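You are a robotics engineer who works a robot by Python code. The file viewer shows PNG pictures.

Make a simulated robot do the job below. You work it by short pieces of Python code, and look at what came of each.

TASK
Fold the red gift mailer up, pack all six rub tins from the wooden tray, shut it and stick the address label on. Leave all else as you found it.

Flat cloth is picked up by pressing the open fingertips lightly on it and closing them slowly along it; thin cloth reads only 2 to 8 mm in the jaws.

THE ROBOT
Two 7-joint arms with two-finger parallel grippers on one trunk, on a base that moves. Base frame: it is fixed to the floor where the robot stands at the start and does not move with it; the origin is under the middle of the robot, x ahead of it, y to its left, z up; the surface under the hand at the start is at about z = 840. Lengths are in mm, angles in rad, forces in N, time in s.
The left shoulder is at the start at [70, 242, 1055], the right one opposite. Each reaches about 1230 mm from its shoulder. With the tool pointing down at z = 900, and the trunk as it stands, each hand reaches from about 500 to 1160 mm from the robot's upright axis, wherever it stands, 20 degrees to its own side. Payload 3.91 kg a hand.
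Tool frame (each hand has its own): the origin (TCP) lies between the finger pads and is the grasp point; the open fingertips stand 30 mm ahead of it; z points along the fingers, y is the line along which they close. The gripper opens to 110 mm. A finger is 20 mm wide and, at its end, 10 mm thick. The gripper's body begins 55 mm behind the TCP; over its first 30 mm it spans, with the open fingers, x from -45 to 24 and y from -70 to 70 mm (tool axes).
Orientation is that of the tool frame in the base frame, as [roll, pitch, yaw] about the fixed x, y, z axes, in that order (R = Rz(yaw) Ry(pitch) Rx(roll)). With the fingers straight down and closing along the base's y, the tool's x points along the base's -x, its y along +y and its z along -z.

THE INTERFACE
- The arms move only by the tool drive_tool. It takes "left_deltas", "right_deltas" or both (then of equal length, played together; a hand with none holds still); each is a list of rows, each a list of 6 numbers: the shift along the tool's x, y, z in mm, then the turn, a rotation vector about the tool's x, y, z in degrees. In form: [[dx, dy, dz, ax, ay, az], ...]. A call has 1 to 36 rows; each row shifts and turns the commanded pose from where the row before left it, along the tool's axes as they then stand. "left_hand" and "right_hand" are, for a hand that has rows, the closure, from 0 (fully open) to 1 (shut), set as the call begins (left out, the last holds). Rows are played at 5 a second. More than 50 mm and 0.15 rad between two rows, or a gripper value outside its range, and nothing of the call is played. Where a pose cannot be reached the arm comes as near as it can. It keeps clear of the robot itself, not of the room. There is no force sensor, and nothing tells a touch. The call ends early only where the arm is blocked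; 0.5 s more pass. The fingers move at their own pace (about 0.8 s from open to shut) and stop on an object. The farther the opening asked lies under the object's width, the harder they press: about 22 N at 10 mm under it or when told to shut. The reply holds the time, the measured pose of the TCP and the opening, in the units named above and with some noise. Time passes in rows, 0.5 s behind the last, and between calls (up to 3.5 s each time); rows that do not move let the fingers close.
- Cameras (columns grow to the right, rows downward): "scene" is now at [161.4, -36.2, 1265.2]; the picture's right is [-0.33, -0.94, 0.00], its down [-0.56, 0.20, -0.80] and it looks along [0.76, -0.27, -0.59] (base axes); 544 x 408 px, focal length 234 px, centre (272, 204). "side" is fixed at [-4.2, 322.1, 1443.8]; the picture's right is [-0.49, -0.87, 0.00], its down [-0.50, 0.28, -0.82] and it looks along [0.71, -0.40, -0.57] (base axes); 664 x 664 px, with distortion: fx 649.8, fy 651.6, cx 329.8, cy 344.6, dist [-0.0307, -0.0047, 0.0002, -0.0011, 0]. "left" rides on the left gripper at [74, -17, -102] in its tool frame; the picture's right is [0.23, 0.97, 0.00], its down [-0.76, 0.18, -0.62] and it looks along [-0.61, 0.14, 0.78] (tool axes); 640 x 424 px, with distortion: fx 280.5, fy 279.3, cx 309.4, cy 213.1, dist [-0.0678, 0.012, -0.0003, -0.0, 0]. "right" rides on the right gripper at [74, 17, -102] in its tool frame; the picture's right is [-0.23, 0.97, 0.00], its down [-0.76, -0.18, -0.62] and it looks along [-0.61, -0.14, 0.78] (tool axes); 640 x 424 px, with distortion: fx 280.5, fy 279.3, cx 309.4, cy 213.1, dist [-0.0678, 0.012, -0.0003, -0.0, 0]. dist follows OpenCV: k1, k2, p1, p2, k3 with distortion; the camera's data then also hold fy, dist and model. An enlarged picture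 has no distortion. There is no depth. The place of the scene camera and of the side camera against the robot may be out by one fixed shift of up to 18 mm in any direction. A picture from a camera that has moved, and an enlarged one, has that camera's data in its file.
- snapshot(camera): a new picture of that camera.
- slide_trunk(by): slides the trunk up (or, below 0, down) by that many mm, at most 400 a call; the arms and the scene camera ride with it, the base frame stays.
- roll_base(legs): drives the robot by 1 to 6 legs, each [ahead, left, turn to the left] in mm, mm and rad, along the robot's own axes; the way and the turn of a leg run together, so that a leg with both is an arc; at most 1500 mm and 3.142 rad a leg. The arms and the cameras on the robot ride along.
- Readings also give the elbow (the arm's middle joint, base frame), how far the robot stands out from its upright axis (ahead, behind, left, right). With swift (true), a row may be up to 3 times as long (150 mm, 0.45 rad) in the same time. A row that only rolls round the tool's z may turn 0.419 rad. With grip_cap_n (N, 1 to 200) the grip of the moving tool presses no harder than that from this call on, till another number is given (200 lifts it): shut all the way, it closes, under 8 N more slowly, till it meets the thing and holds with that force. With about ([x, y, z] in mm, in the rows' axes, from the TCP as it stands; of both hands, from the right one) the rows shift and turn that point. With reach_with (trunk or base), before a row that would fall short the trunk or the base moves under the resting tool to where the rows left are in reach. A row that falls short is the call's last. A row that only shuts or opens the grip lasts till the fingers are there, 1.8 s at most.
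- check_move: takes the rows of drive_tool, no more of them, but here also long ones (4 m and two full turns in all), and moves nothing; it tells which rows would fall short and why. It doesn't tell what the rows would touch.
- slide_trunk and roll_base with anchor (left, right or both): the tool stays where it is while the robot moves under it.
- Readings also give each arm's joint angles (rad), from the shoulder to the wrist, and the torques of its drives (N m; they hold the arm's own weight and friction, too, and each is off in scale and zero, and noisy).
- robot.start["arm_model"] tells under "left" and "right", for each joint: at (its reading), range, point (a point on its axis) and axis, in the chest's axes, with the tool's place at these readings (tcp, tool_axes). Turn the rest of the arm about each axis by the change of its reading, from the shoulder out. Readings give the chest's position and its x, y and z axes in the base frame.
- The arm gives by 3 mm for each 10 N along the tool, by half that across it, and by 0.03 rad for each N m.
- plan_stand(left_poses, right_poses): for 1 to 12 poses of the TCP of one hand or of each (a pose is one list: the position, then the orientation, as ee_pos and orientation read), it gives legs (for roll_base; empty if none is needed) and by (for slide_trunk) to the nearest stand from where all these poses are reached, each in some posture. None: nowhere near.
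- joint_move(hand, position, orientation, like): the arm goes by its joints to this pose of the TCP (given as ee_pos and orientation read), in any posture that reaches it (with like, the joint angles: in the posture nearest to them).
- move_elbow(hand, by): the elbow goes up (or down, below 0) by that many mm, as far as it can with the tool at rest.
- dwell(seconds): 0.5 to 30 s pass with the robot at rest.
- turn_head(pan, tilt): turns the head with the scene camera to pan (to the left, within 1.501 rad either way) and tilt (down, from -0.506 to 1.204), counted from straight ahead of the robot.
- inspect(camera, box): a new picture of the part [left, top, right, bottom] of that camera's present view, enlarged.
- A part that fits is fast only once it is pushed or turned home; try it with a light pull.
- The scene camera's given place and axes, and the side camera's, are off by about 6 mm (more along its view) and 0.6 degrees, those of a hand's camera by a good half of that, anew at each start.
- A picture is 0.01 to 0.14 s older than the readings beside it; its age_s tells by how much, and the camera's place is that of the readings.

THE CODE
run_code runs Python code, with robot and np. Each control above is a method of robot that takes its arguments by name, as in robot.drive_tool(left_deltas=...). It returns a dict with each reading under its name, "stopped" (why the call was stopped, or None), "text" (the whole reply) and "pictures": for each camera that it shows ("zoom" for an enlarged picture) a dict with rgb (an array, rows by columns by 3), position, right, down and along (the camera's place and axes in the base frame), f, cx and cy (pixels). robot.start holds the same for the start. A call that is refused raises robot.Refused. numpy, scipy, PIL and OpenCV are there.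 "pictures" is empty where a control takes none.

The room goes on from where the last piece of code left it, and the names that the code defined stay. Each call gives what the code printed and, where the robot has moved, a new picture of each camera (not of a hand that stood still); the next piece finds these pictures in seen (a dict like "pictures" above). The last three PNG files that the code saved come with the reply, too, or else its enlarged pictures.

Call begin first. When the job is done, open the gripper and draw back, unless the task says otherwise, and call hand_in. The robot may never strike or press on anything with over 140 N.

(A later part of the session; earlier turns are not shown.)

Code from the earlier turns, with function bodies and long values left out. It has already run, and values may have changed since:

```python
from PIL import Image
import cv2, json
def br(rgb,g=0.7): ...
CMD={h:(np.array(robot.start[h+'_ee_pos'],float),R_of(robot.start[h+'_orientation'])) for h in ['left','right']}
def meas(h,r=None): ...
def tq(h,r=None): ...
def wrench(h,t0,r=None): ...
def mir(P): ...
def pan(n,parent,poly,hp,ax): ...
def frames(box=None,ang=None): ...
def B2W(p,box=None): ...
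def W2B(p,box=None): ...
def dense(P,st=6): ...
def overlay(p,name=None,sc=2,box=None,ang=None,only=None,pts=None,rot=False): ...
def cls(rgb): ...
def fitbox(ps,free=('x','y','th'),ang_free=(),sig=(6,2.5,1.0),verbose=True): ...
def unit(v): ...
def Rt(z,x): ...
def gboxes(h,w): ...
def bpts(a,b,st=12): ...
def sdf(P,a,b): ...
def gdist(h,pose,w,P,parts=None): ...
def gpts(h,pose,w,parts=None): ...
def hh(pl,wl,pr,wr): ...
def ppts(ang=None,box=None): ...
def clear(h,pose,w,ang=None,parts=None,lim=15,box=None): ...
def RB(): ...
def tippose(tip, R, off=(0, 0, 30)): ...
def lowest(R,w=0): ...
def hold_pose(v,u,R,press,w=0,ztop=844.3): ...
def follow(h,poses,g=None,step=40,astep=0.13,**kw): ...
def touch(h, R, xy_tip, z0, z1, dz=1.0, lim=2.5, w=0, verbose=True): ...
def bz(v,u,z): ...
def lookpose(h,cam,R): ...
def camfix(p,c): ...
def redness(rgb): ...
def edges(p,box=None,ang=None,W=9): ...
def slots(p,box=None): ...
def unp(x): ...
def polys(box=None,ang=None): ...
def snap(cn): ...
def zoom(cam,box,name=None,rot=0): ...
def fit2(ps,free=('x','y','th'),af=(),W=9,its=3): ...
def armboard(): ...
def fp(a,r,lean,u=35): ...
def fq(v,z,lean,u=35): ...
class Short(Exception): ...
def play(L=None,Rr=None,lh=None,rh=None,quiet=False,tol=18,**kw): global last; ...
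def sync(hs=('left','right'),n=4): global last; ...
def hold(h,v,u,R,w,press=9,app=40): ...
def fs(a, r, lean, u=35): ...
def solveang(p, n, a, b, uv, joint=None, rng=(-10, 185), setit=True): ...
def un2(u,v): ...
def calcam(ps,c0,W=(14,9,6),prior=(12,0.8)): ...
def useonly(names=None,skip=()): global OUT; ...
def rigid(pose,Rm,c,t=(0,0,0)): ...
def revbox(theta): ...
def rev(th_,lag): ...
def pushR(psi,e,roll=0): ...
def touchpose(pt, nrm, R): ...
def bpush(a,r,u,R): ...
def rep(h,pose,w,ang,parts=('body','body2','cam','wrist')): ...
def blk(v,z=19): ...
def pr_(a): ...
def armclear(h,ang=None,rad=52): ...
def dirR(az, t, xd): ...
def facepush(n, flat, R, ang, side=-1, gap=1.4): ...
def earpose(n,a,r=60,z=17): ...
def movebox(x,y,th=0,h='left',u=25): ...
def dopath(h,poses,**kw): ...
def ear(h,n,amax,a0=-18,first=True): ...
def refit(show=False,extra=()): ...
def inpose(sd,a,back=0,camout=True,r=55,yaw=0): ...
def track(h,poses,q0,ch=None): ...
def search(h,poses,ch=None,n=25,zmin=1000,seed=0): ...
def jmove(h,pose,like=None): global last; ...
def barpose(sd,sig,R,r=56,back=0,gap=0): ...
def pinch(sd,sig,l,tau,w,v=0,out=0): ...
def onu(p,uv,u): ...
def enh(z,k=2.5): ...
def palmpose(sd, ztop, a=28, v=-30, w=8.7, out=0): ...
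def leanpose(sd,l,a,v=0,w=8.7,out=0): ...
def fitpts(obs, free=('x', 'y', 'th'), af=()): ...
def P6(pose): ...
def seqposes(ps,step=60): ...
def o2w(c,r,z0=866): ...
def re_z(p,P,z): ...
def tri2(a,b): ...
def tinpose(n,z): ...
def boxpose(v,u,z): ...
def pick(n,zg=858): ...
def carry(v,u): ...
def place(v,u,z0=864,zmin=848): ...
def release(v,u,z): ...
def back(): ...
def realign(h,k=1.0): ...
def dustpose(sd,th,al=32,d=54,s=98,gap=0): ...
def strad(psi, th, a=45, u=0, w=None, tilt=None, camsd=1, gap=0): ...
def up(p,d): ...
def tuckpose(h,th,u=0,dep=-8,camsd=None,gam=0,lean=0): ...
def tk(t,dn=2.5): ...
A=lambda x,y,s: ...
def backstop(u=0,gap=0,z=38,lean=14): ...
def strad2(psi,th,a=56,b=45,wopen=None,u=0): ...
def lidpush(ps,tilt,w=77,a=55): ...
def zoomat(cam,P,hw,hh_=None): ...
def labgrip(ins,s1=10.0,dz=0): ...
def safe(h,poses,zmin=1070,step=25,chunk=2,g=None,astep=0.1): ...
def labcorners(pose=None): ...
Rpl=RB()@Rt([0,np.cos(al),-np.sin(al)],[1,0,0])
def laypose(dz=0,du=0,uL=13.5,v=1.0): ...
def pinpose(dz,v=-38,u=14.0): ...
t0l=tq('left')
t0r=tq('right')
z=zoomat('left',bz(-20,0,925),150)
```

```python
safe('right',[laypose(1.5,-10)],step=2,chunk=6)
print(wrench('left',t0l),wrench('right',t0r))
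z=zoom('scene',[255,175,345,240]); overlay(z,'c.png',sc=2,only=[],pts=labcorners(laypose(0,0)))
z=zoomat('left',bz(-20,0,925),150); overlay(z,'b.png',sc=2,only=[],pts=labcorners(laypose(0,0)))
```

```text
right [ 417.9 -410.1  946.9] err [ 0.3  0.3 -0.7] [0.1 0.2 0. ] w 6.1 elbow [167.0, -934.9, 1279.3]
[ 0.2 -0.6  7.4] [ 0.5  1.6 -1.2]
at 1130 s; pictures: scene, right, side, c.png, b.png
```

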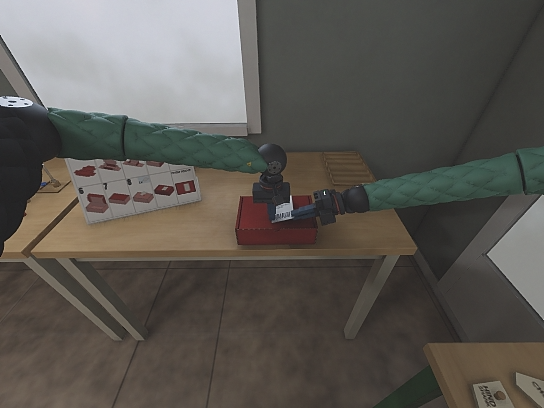

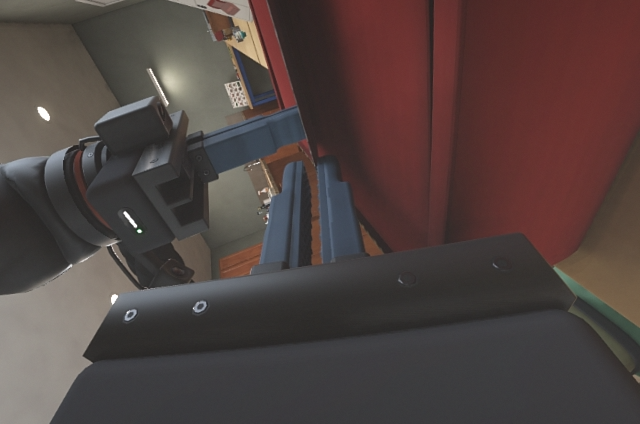

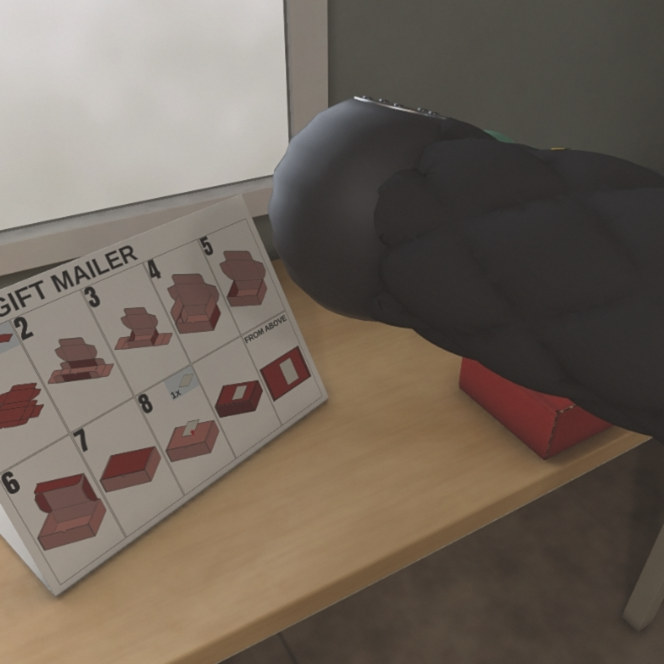

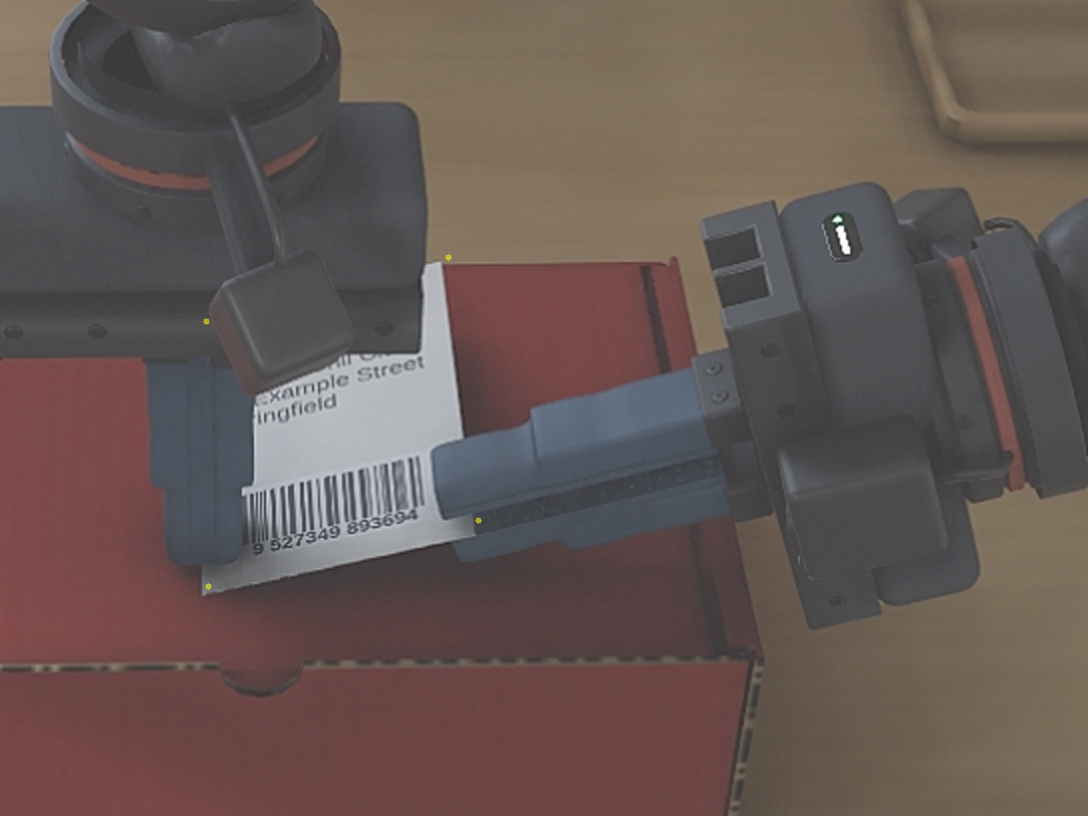

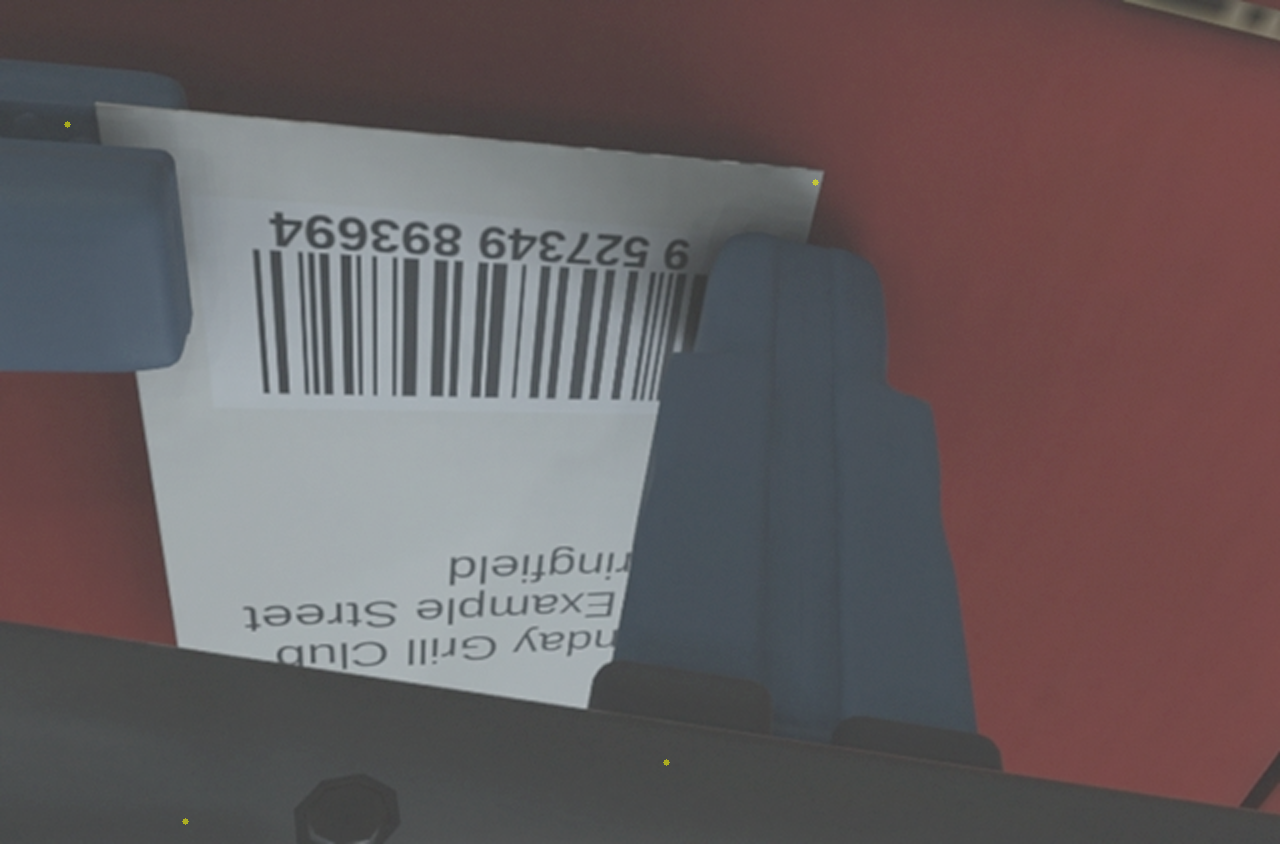

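```python
play(L=[pinpose(-2.5,-38,15)],quiet=True)
safe('right',[laypose(1.5,-20),laypose(3,-32)],step=2,chunk=6)
print(wrench('left',t0l),wrench('right',t0r))
safe('right',[laypose(20,-60)],step=10,chunk=6)
print(wrench('left',t0l),wrench('right',t0r))
z=zoom('scene',[255,175,345,240]); overlay(z,'c.png',sc=2,only=[])
z=zoomat('left',bz(-20,0,925),150); overlay(z,'b.png',sc=2,only=[])
```

```text
right [ 417.8 -433.1  949. ] err [ 0.1 -0.7 -0.1] [ 0.2  0.3 -0.1] w 5.8 elbow [156.0, -949.3, 1286.0]
[-0.7  2.3  6.4] [ 1.2 -0.4  0.4]
right [ 418.2 -459.9  965. ] err [ 0.4  0.5 -1.1] [ 0.2  0.2 -0.1] w 5.8 elbow [135.6, -963.7, 1304.1]
[-0.   1.5  5.6] [ 0.3 -1.2 -0.4]
at 1135 s; pictures: scene, right, side, c.png, b.png
```

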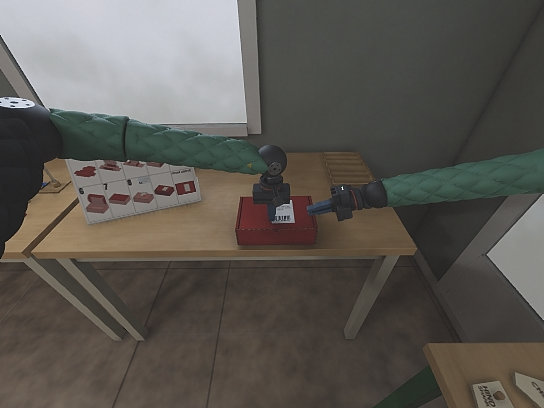

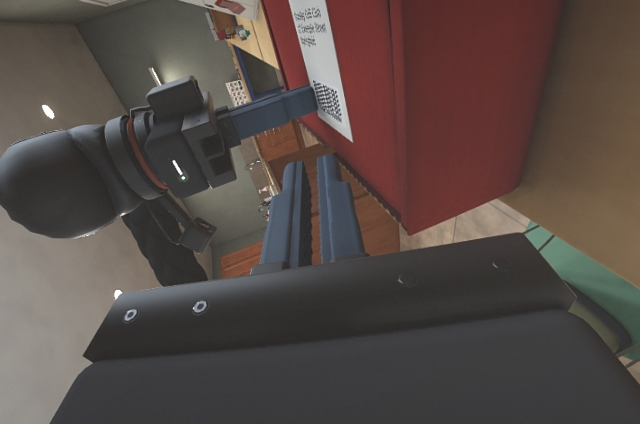

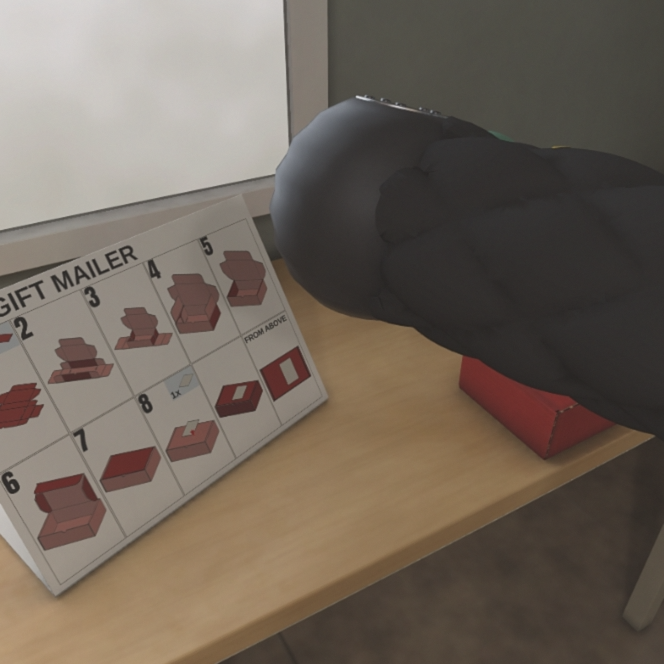

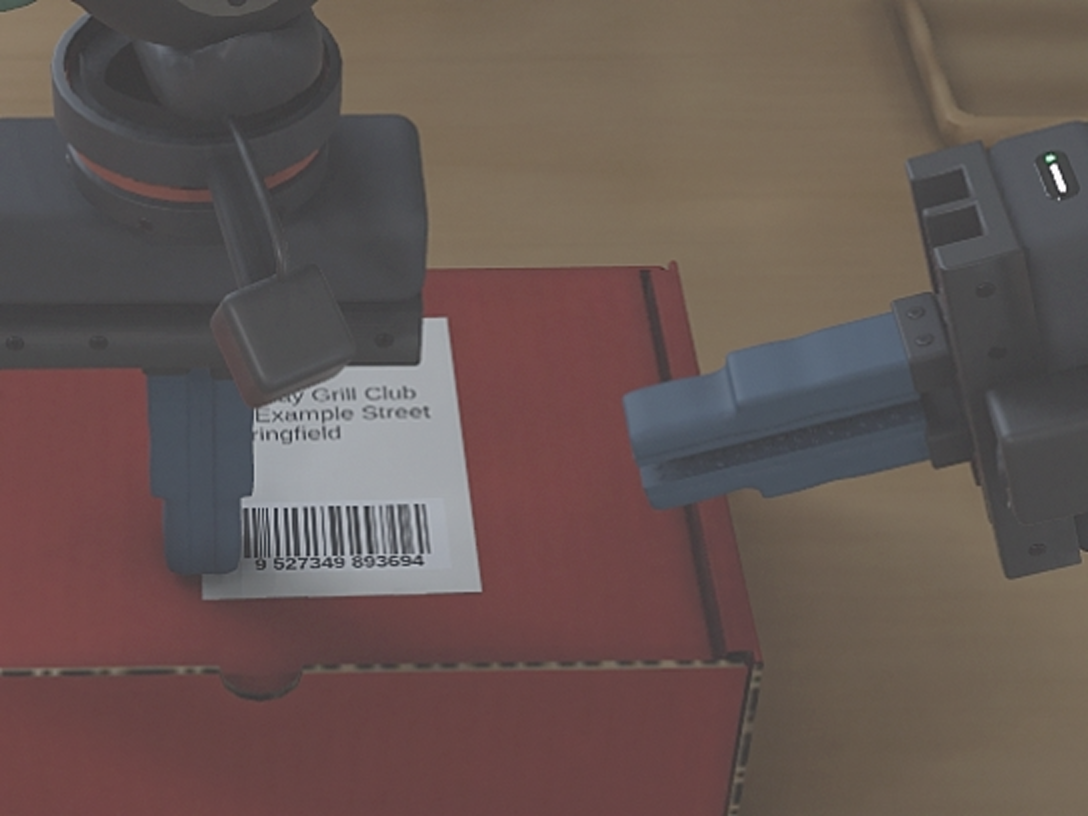

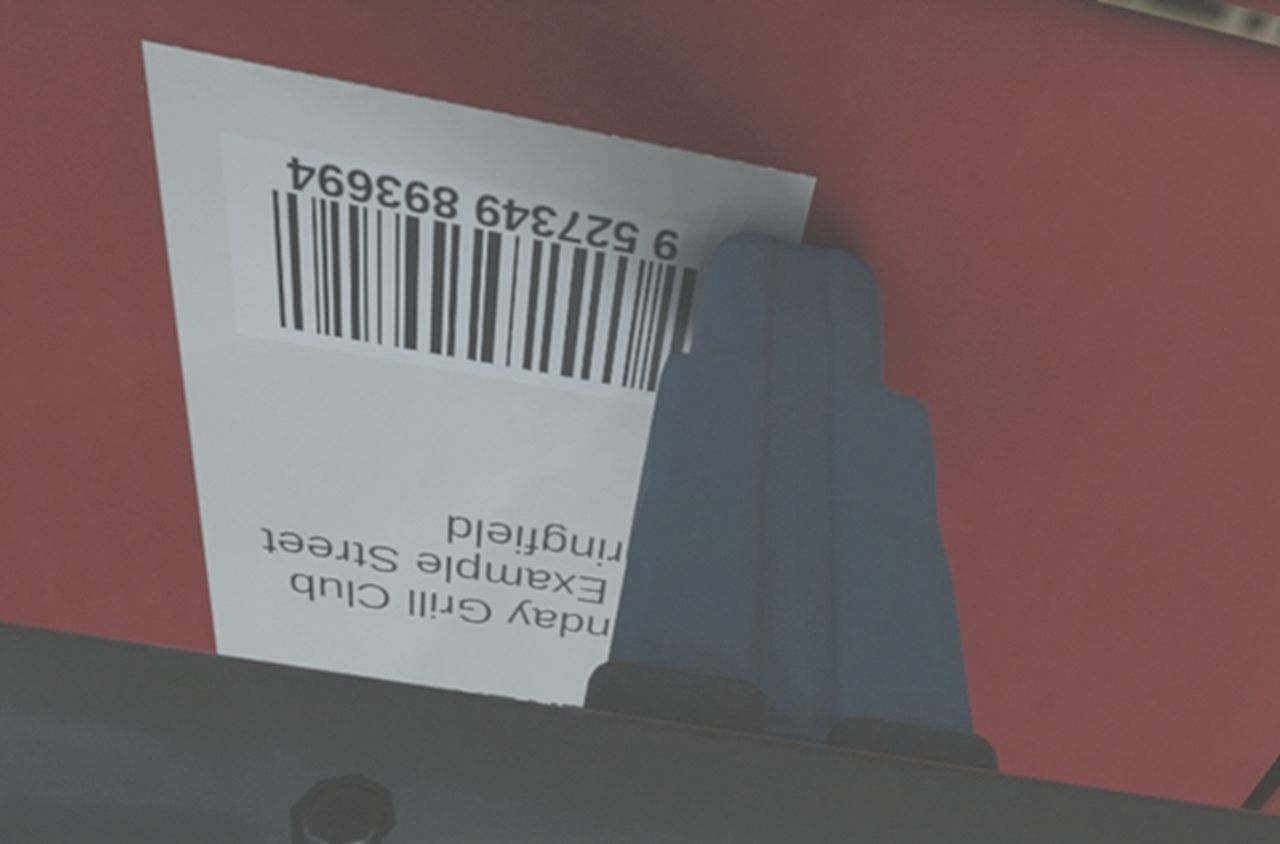

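```python
safe('right',[laypose(30,-100)],step=15,chunk=6)
def press(v,u,Fmax=11,hold=6,dzmin=-9):
    safe('left',[pinpose(8,v,u)],step=15,chunk=6)
    play(L=[pinpose(5,v,u)],quiet=True); t0=tq('left')
    out=[]
    for dz in np.arange(1,dzmin-0.1,-2.0):
        play(L=[pinpose(dz,v,u)],quiet=True); F=wrench('left',t0); out.append((dz,round(meas('left')[0][2]-30,1),F[2]))
        if F[2]>Fmax: break
    play(L=[CMD['left']]*hold,quiet=True)
    print((v,u),out,wrench('left',t0))
    follow('left',[pinpose(8,v,u)],step=4,quiet=True)
follow('left',[pinpose(8,-38,15)],step=4)
press(0,-23,Fmax=12,hold=10)
z=zoom('scene',[255,175,345,240]); overlay(z,'c.png',sc=2,only=[])
z=zoomat('right',bz(0,-20,920),130); overlay(z,'b.png',sc=2,only=[])
```

```text
right [ 417.7 -499.6  975.7] err [-0.2  0.8 -0.4] [ 0.2  0.3 -0.1] w 5.8 elbow [106.8, -989.9, 1296.7]
left [ 424.5 -317.6  956.2] err [ 0.2 -1.2 -0.8] [ 0.1 -0.1 -0.1] w 0.0
left [ 463.2 -354.6  955.7] err [ 0.7 -0.3 -1.3] [ 0.   0.1 -0.2] w 0.0 elbow [278.8, 97.2, 1291.2]
(0, -23) [(np.float64(1.0), np.float64(918.8), np.float64(-0.1)), (np.float64(-1.0), np.float64(918.4), np.float64(3.1)), (np.float64(-3.0), np.float64(918.3), np.float64(9.2)), (np.float64(-5.0), np.float64(918.2), np.float64(14.0))] [ 1.   0.8 12.9]
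at 1144 s; pictures: scene, right, left, side, c.png, b.png
```

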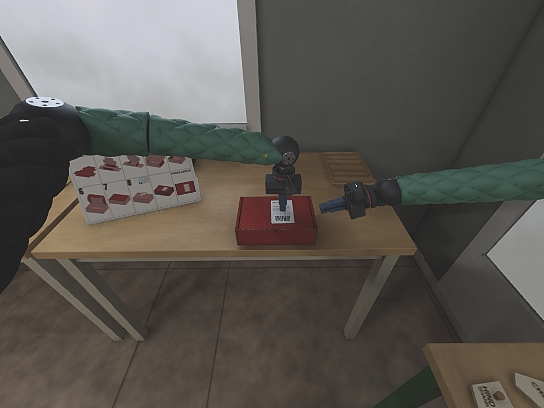

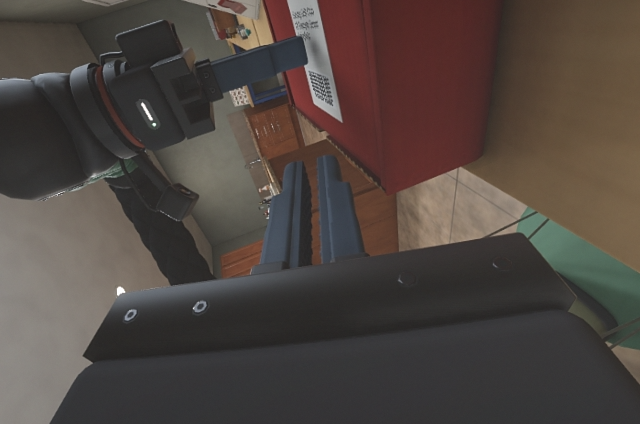

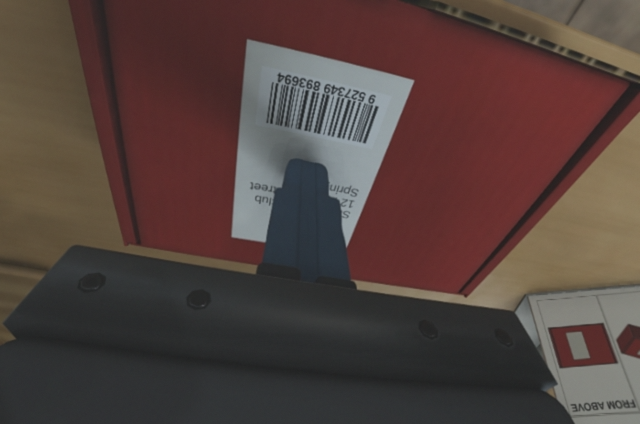

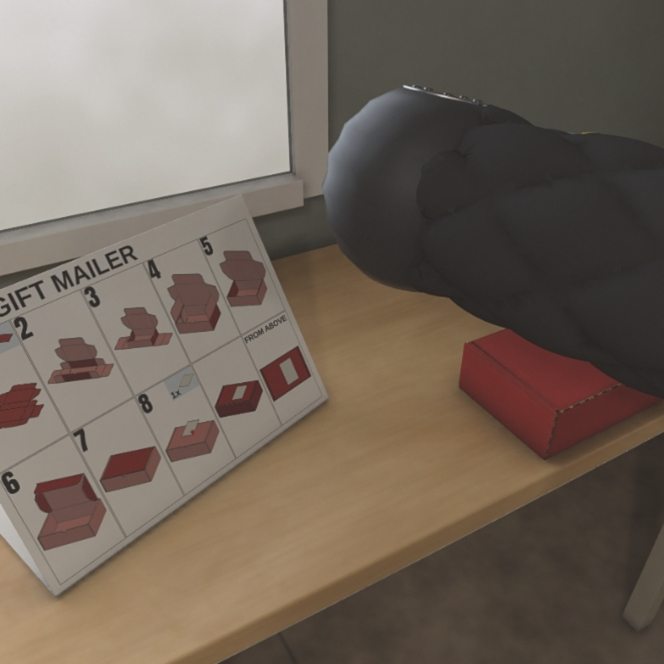

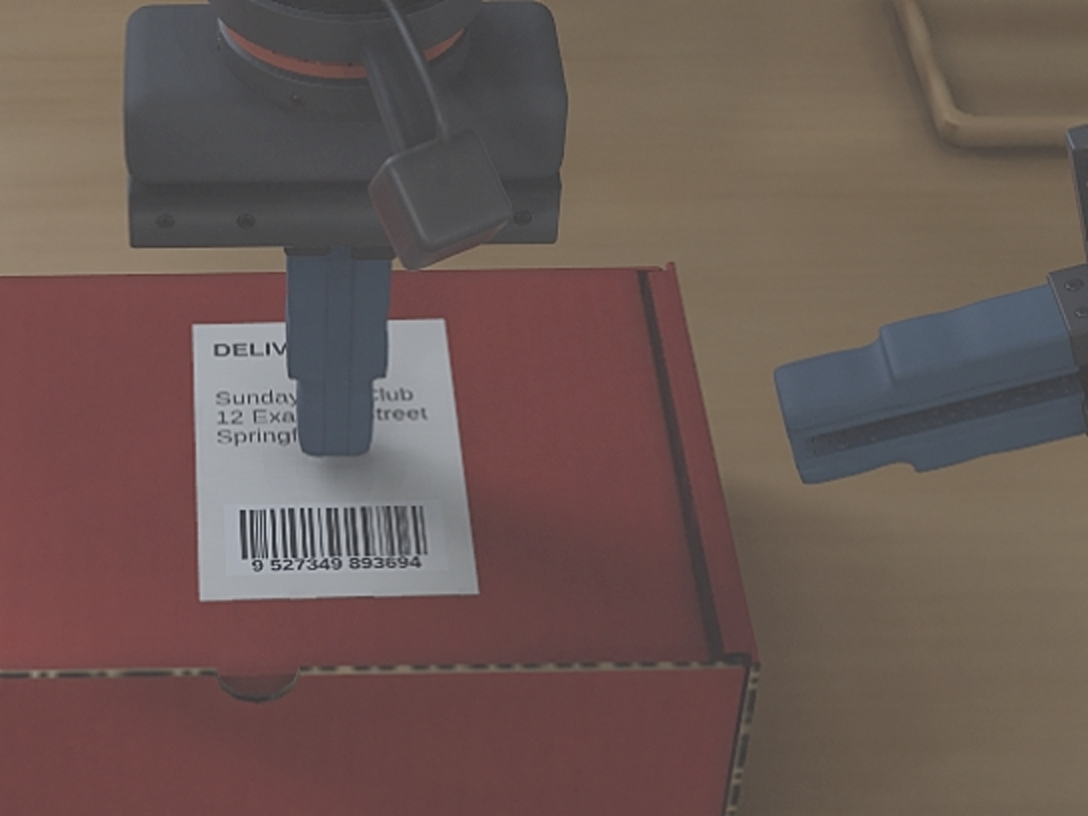

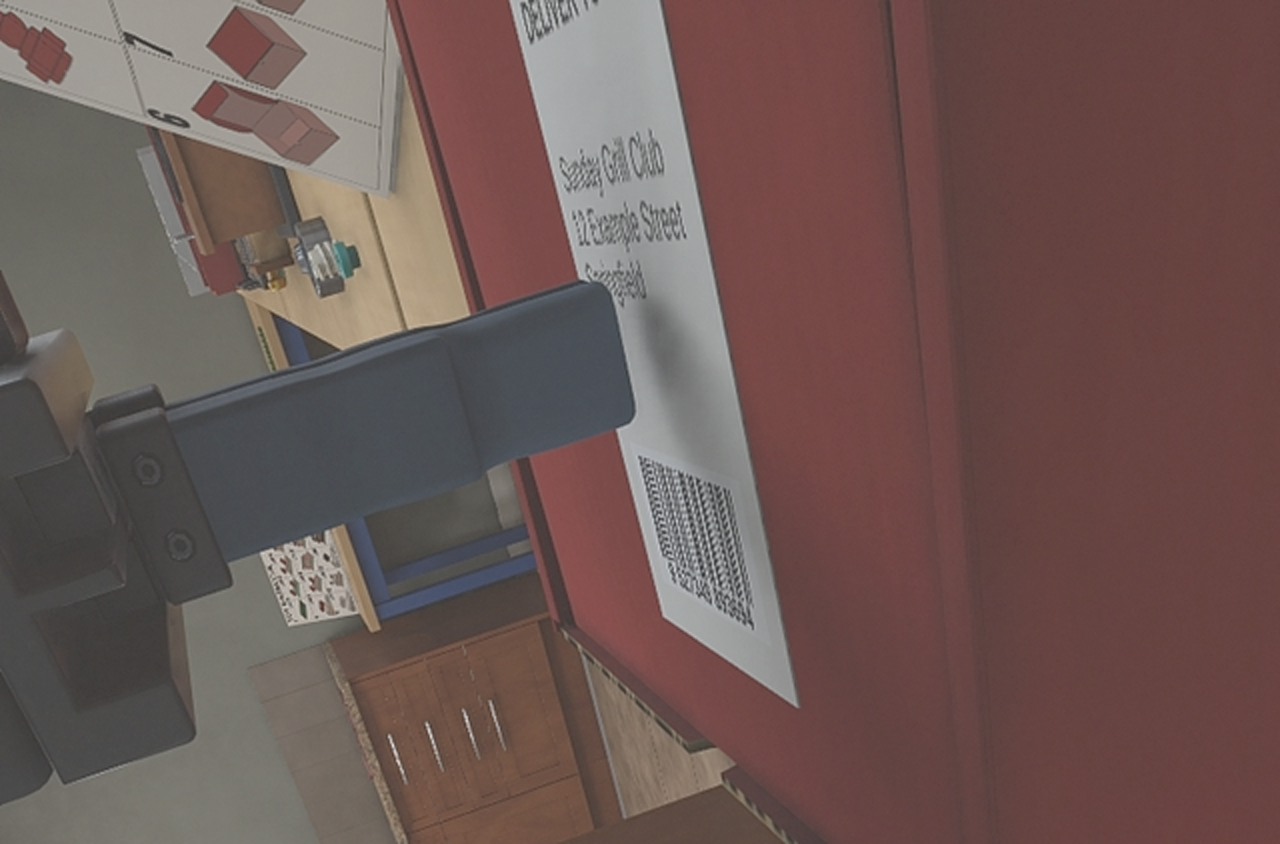

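```python
for v,u in [(42,-23),(44,1),(44,-47),(0,-47),(-42,-47),(-42,-23),(-42,1),(0,1)]:
    press(v,u,Fmax=9,hold=4)
safe('left',[pinpose(60,-30,-23)],step=15,chunk=6)
z=zoom('scene',[225,175,345,265]); overlay(z,'c.png',sc=2,only=[])
p=snap('left'); overlay(p,'b.png',sc=2)
```

```text
left [ 503.4 -354.3  956.9] err [-1.1 -0.1 -0.1] [ 0.   0.1 -0.3] w 0.0 elbow [281.0, 85.2, 1286.2]
(42, -23) [(np.float64(1.0), np.float64(920.1), np.float64(0.7)), (np.float64(-1.0), np.float64(919.8), np.float64(6.0)), (np.float64(-3.0), np.float64(919.6), np.float64(9.6))] [-2.   1.6  9.8]
left [ 505.7 -330.6  955.9] err [-0.7 -0.5 -1.1] [-0.   0.1 -0.2] w 0.0 elbow [274.2, 106.6, 1284.4]
(44, 1) [(np.float64(1.0), np.float64(919.6), np.float64(-0.4)), (np.float64(-1.0), np.float64(919.3), np.float64(4.9)), (np.float64(-3.0), np.float64(919.1), np.float64(10.0))] [-0.9  0.8  9.2]
left [ 505.4 -379.2  955.8] err [-1.2 -1.1 -1.2] [ 0.1  0.  -0.2] w 0.0 elbow [289.6, 62.4, 1281.4]
(44, -47) [(np.float64(1.0), np.float64(919.6), np.float64(2.7)), (np.float64(-1.0), np.float64(919.4), np.float64(6.0)), (np.float64(-3.0), np.float64(919.1), np.float64(11.3))] [-1.5  0.4 10.5]
left [ 462.2 -378.7  956. ] err [-0.4 -0.4 -1. ] [ 0.1 -0.1 -0.2] w 0.0 elbow [286.4, 80.1, 1279.7]
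(0, -47) [(np.float64(1.0), np.float64(918.2), np.float64(-0.2)), (np.float64(-1.0), np.float64(917.9), np.float64(3.1)), (np.float64(-3.0), np.float64(917.7), np.float64(8.5)), (np.float64(-5.0), np.float64(920.0), np.float64(11.2))] [-1.1  0.9  9.7]
left [ 420.  -379.1  956.3] err [-0.6 -0.7 -0.7] [ 0.  -0.1 -0.2] w 0.0 elbow [284.9, 90.9, 1282.1]
(-42, -47) [(np.float64(1.0), np.float64(919.7), np.float64(0.8)), (np.float64(-1.0), np.float64(916.8), np.float64(0.0)), (np.float64(-3.0), np.float64(916.7), np.float64(3.7)), (np.float64(-5.0), np.float64(916.5), np.float64(9.4))] [-1.9  1.   9.2]
left [ 419.6 -354.6  954.6] err [-0.9 -0.2 -2.4] [ 0.   0.  -0.2] w 0.0 elbow [271.4, 113.0, 1279.8]
(-42, -23) [(np.float64(1.0), np.float64(920.0), np.float64(0.5)), (np.float64(-1.0), np.float64(917.4), np.float64(1.0)), (np.float64(-3.0), np.float64(917.3), np.float64(6.6)), (np.float64(-5.0), np.float64(917.1), np.float64(12.0))] [-2.1  1.  11. ]
left [ 420.7 -330.2  955.6] err [ 0.3  0.2 -1.4] [ 0.1  0.  -0.2] w 0.0 elbow [264.3, 137.7, 1280.4]
(-42, 1) [(np.float64(1.0), np.float64(919.8), np.float64(1.0)), (np.float64(-1.0), np.float64(916.6), np.float64(1.7)), (np.float64(-3.0), np.float64(916.4), np.float64(5.8)), (np.float64(-5.0), np.float64(916.2), np.float64(11.4))] [-1.2  1.1 10.5]
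left [ 462.4 -330.9  956. ] err [ 0.  -0.6 -1. ] [ 0.1  0.1 -0.3] w 0.0 elbow [271.9, 126.8, 1275.3]
(0, 1) [(np.float64(1.0), np.float64(918.8), np.float64(1.1)), (np.float64(-1.0), np.float64(918.7), np.float64(6.1)), (np.float64(-3.0), np.float64(918.6), np.float64(8.7)), (np.float64(-5.0), np.float64(918.5), np.float64(13.7))] [-2.1  0.5 12.3]
left [ 432.  -355.  1007.1] err [-0.5 -0.6 -1.9] [ 0.1 -0.1 -0.2] w 0.0 elbow [272.3, 115.7, 1298.9]
at 1187 s; pictures: scene, left, side, c.png, b.png
```

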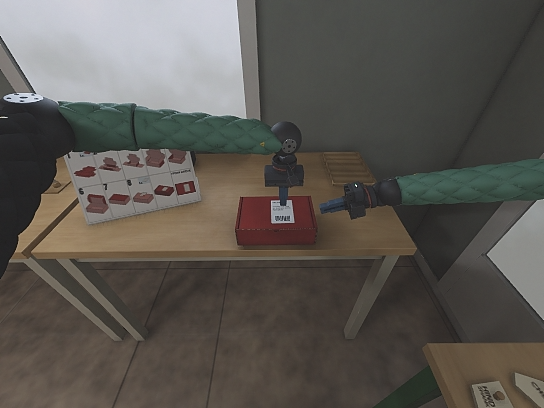

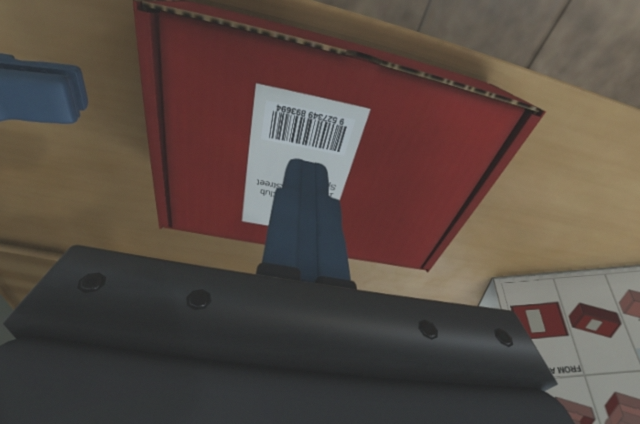

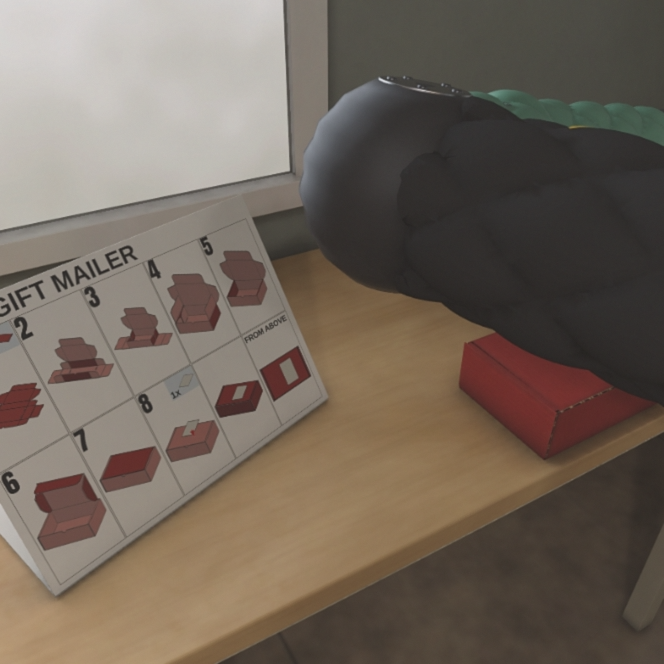

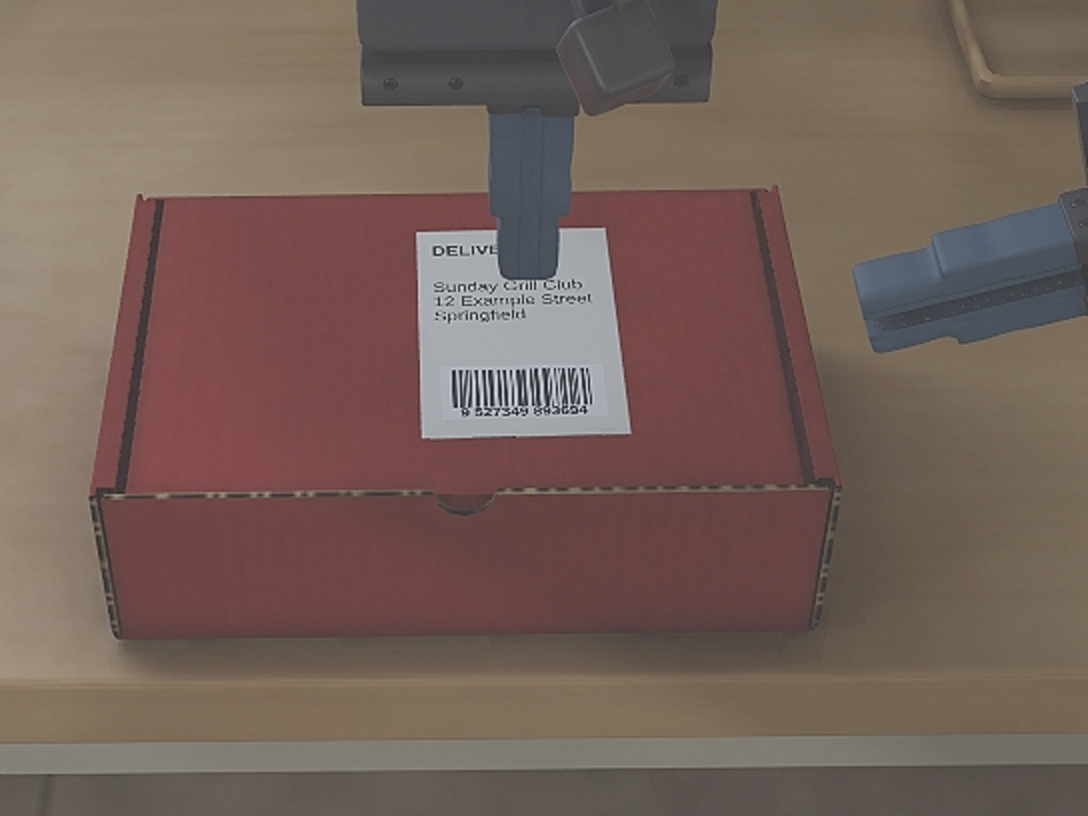

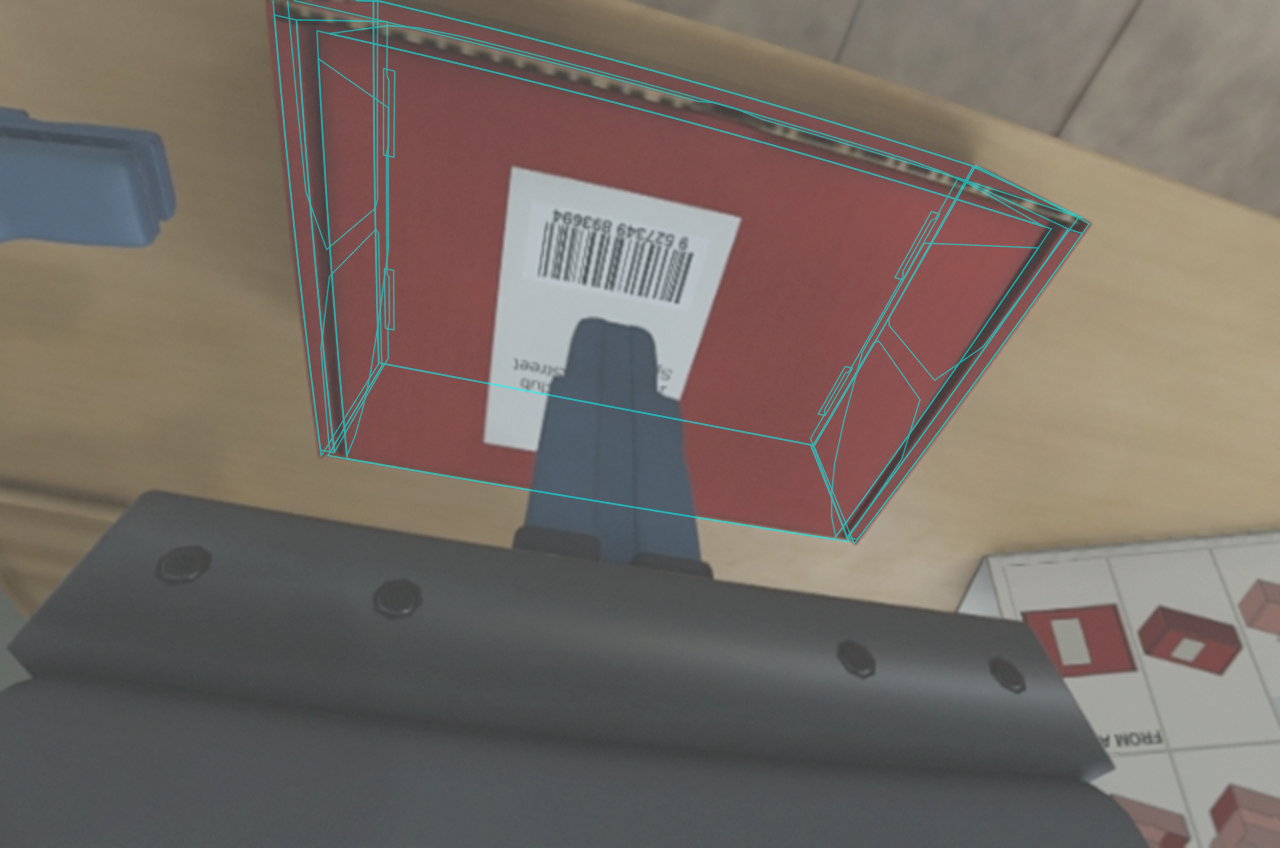

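```python
def labshot(name):
    z=zoom('scene',[255,185,325,237]); im=br(z['rgb']); Image.fromarray(cv2.resize(im,None,fx=2,fy=2,interpolation=cv2.INTER_CUBIC)).save(name); return z
# right fingertip (lower edge) over the top of the right wall
def holdpose(dz): return tippose(bz(0,-122,919.5+dz),Rpl,off=(0,10,30))
play(rh=1.0,Rr=[CMD['right']]*3,quiet=True)
print(np.round(holdpose(0)[0],1))
safe('right',[holdpose(30)],step=15,chunk=2)
safe('right',[holdpose(6)],step=6,chunk=2)
t0r=tq('right')
for dz in [3,1,-1,-3,-5,-7]:
    play(Rr=[holdpose(dz)],quiet=True); F=wrench('right',t0r); print(dz,np.round(meas('right')[0],1),F)
    if F[2]>8: break
safe('left',[pinpose(6,0,-25)],step=15,chunk=6)
z0=labshot('a.png')
```

```text
[ 462.9 -478.7  938.3]
right [ 463.8 -478.5  967.6] err [ 0.9  0.2 -0.7] [0.2 0.3 0. ] w 0.2 elbow [140.7, -960.3, 1284.7]
right [ 463.5 -479.8  943.7] err [ 0.6 -1.1 -0.6] [0.3 0.3 0. ] w 0.2 elbow [146.5, -955.4, 1266.9]
3 [ 462.8 -475.9  942.3] [1.1 1.3 0.1]
1 [ 463.5 -477.   940.2] [1.  1.5 0.2]
-1 [ 463.2 -478.   938.1] [0.5 1.5 0.9]
-3 [ 462.8 -476.7  935.6] [0.2 2.  0.8]
-5 [ 463.2 -478.2  935.4] [-0.2  1.9  4.9]
-7 [ 464.  -478.3  934.3] [0.  1.2 8.3]
left [ 461.6 -356.4  953.2] err [-0.9 -0.1 -1.8] [-0.  -0.  -0.3] w 0.0 elbow [278.1, 102.8, 1264.6]
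at 1197 s; pictures: scene, right, left, side, a.png
```

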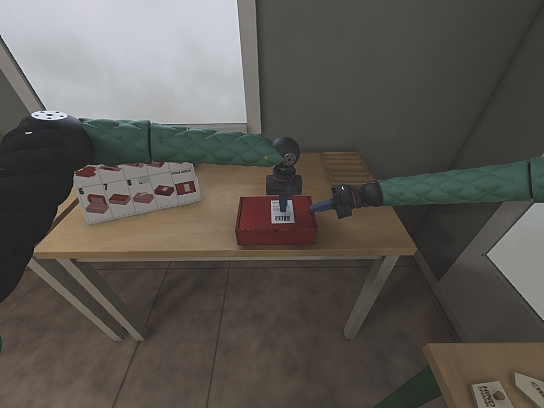

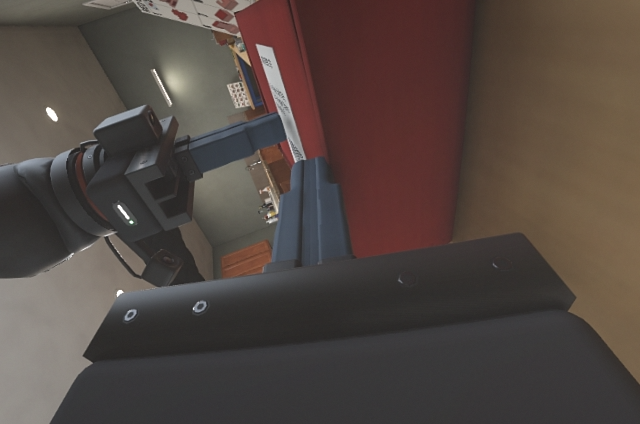

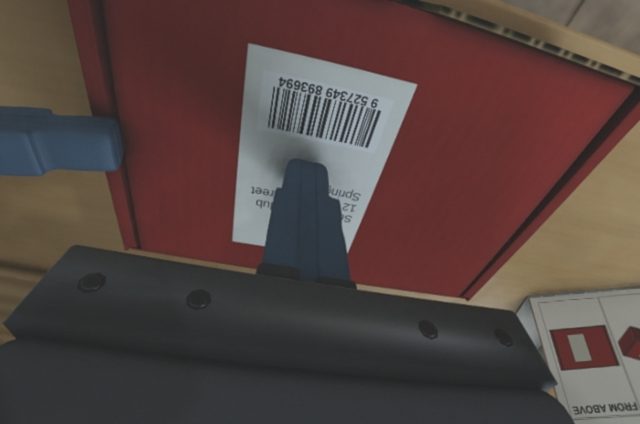

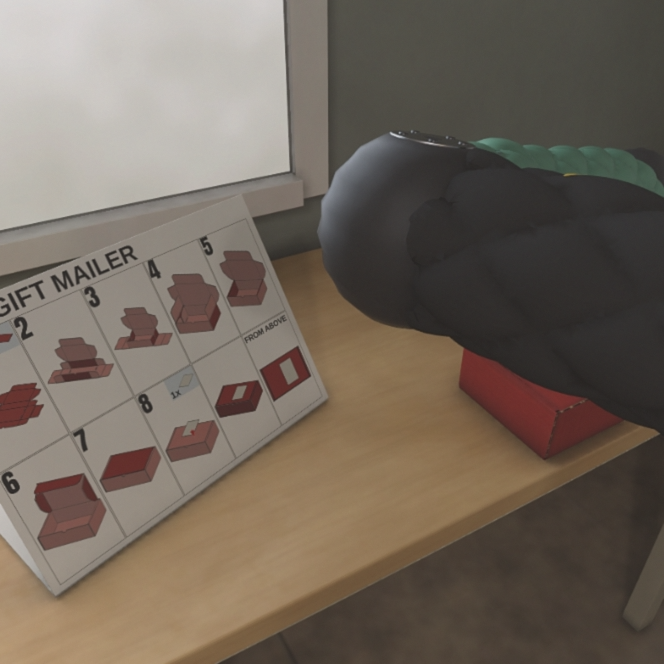

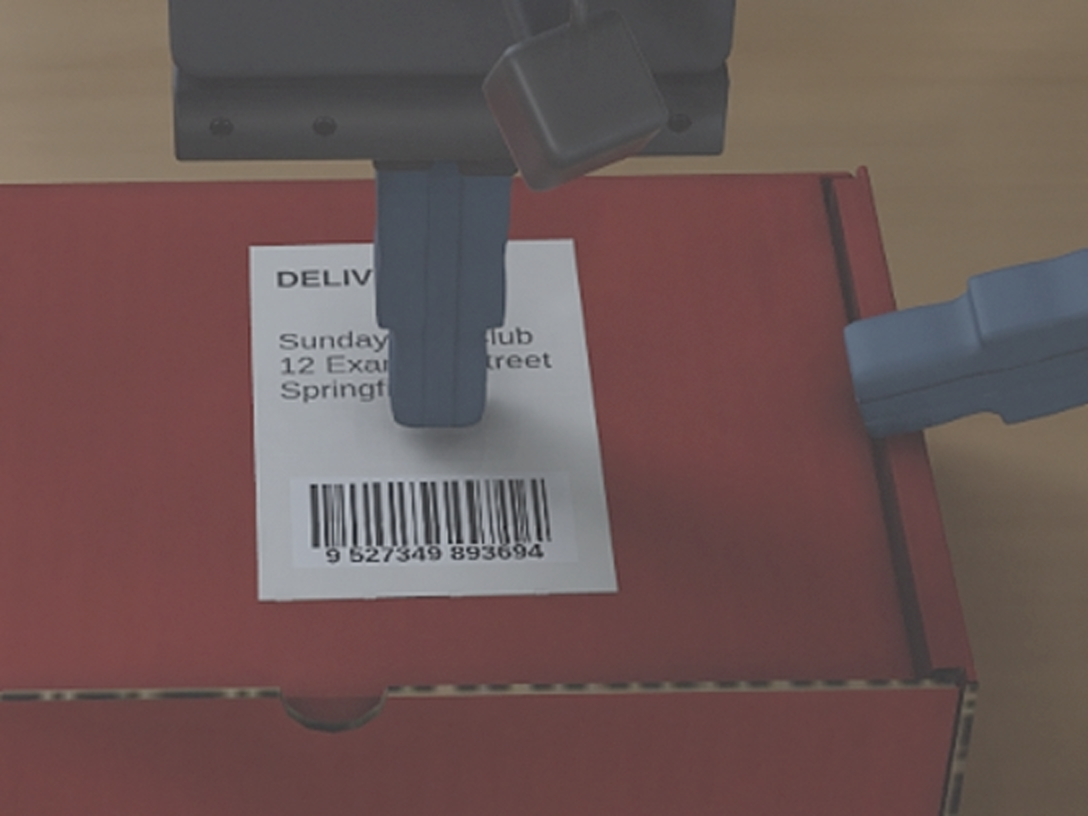

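```python
play(L=[pinpose(4,0,-25)],quiet=True); t0l=tq('left')
for dz in [1,-0.5,-1.5,-2.5,-3.5]:
    play(L=[pinpose(dz,0,-25)],quiet=True); F=wrench('left',t0l); print(dz,F)
    if F[2]>4: break
for u in [-23,-21,-19,-17,-15]:
    play(L=[pinpose(dz,0,u)],quiet=True); print(u,np.round(meas('left')[0],1),wrench('left',t0l),wrench('right',t0r))
follow('left',[pinpose(6,0,-15)],step=3,quiet=True)
follow('left',[pinpose(6,0,-25)],step=5,quiet=True)
z1=labshot('b.png')
```

```text
1 [ 1.  -0.2 -0.2]
-0.5 [-0.2  0.2  3.2]
-1.5 [-0.7  0.7  6. ]
-23 [ 461.7 -356.8  947.3] [-0.1 -2.3  5.6] [-1.6  1.8  9. ]
-21 [ 463.7 -352.7  947.2] [-0.1 -2.1  5.7] [-1.1  3.2  8.8]
-19 [ 462.4 -352.2  948.4] [ 0.1 -3.1  5.1] [-0.7  1.2  8.9]
-17 [ 462.6 -350.5  948.4] [-0.3 -2.5  5.5] [-1.1  1.9  9.8]
-15 [ 461.9 -347.6  948.3] [-1.7 -2.9  5.9] [-0.5  1.7  9.8]
at 1203 s; pictures: scene, side, b.png
```

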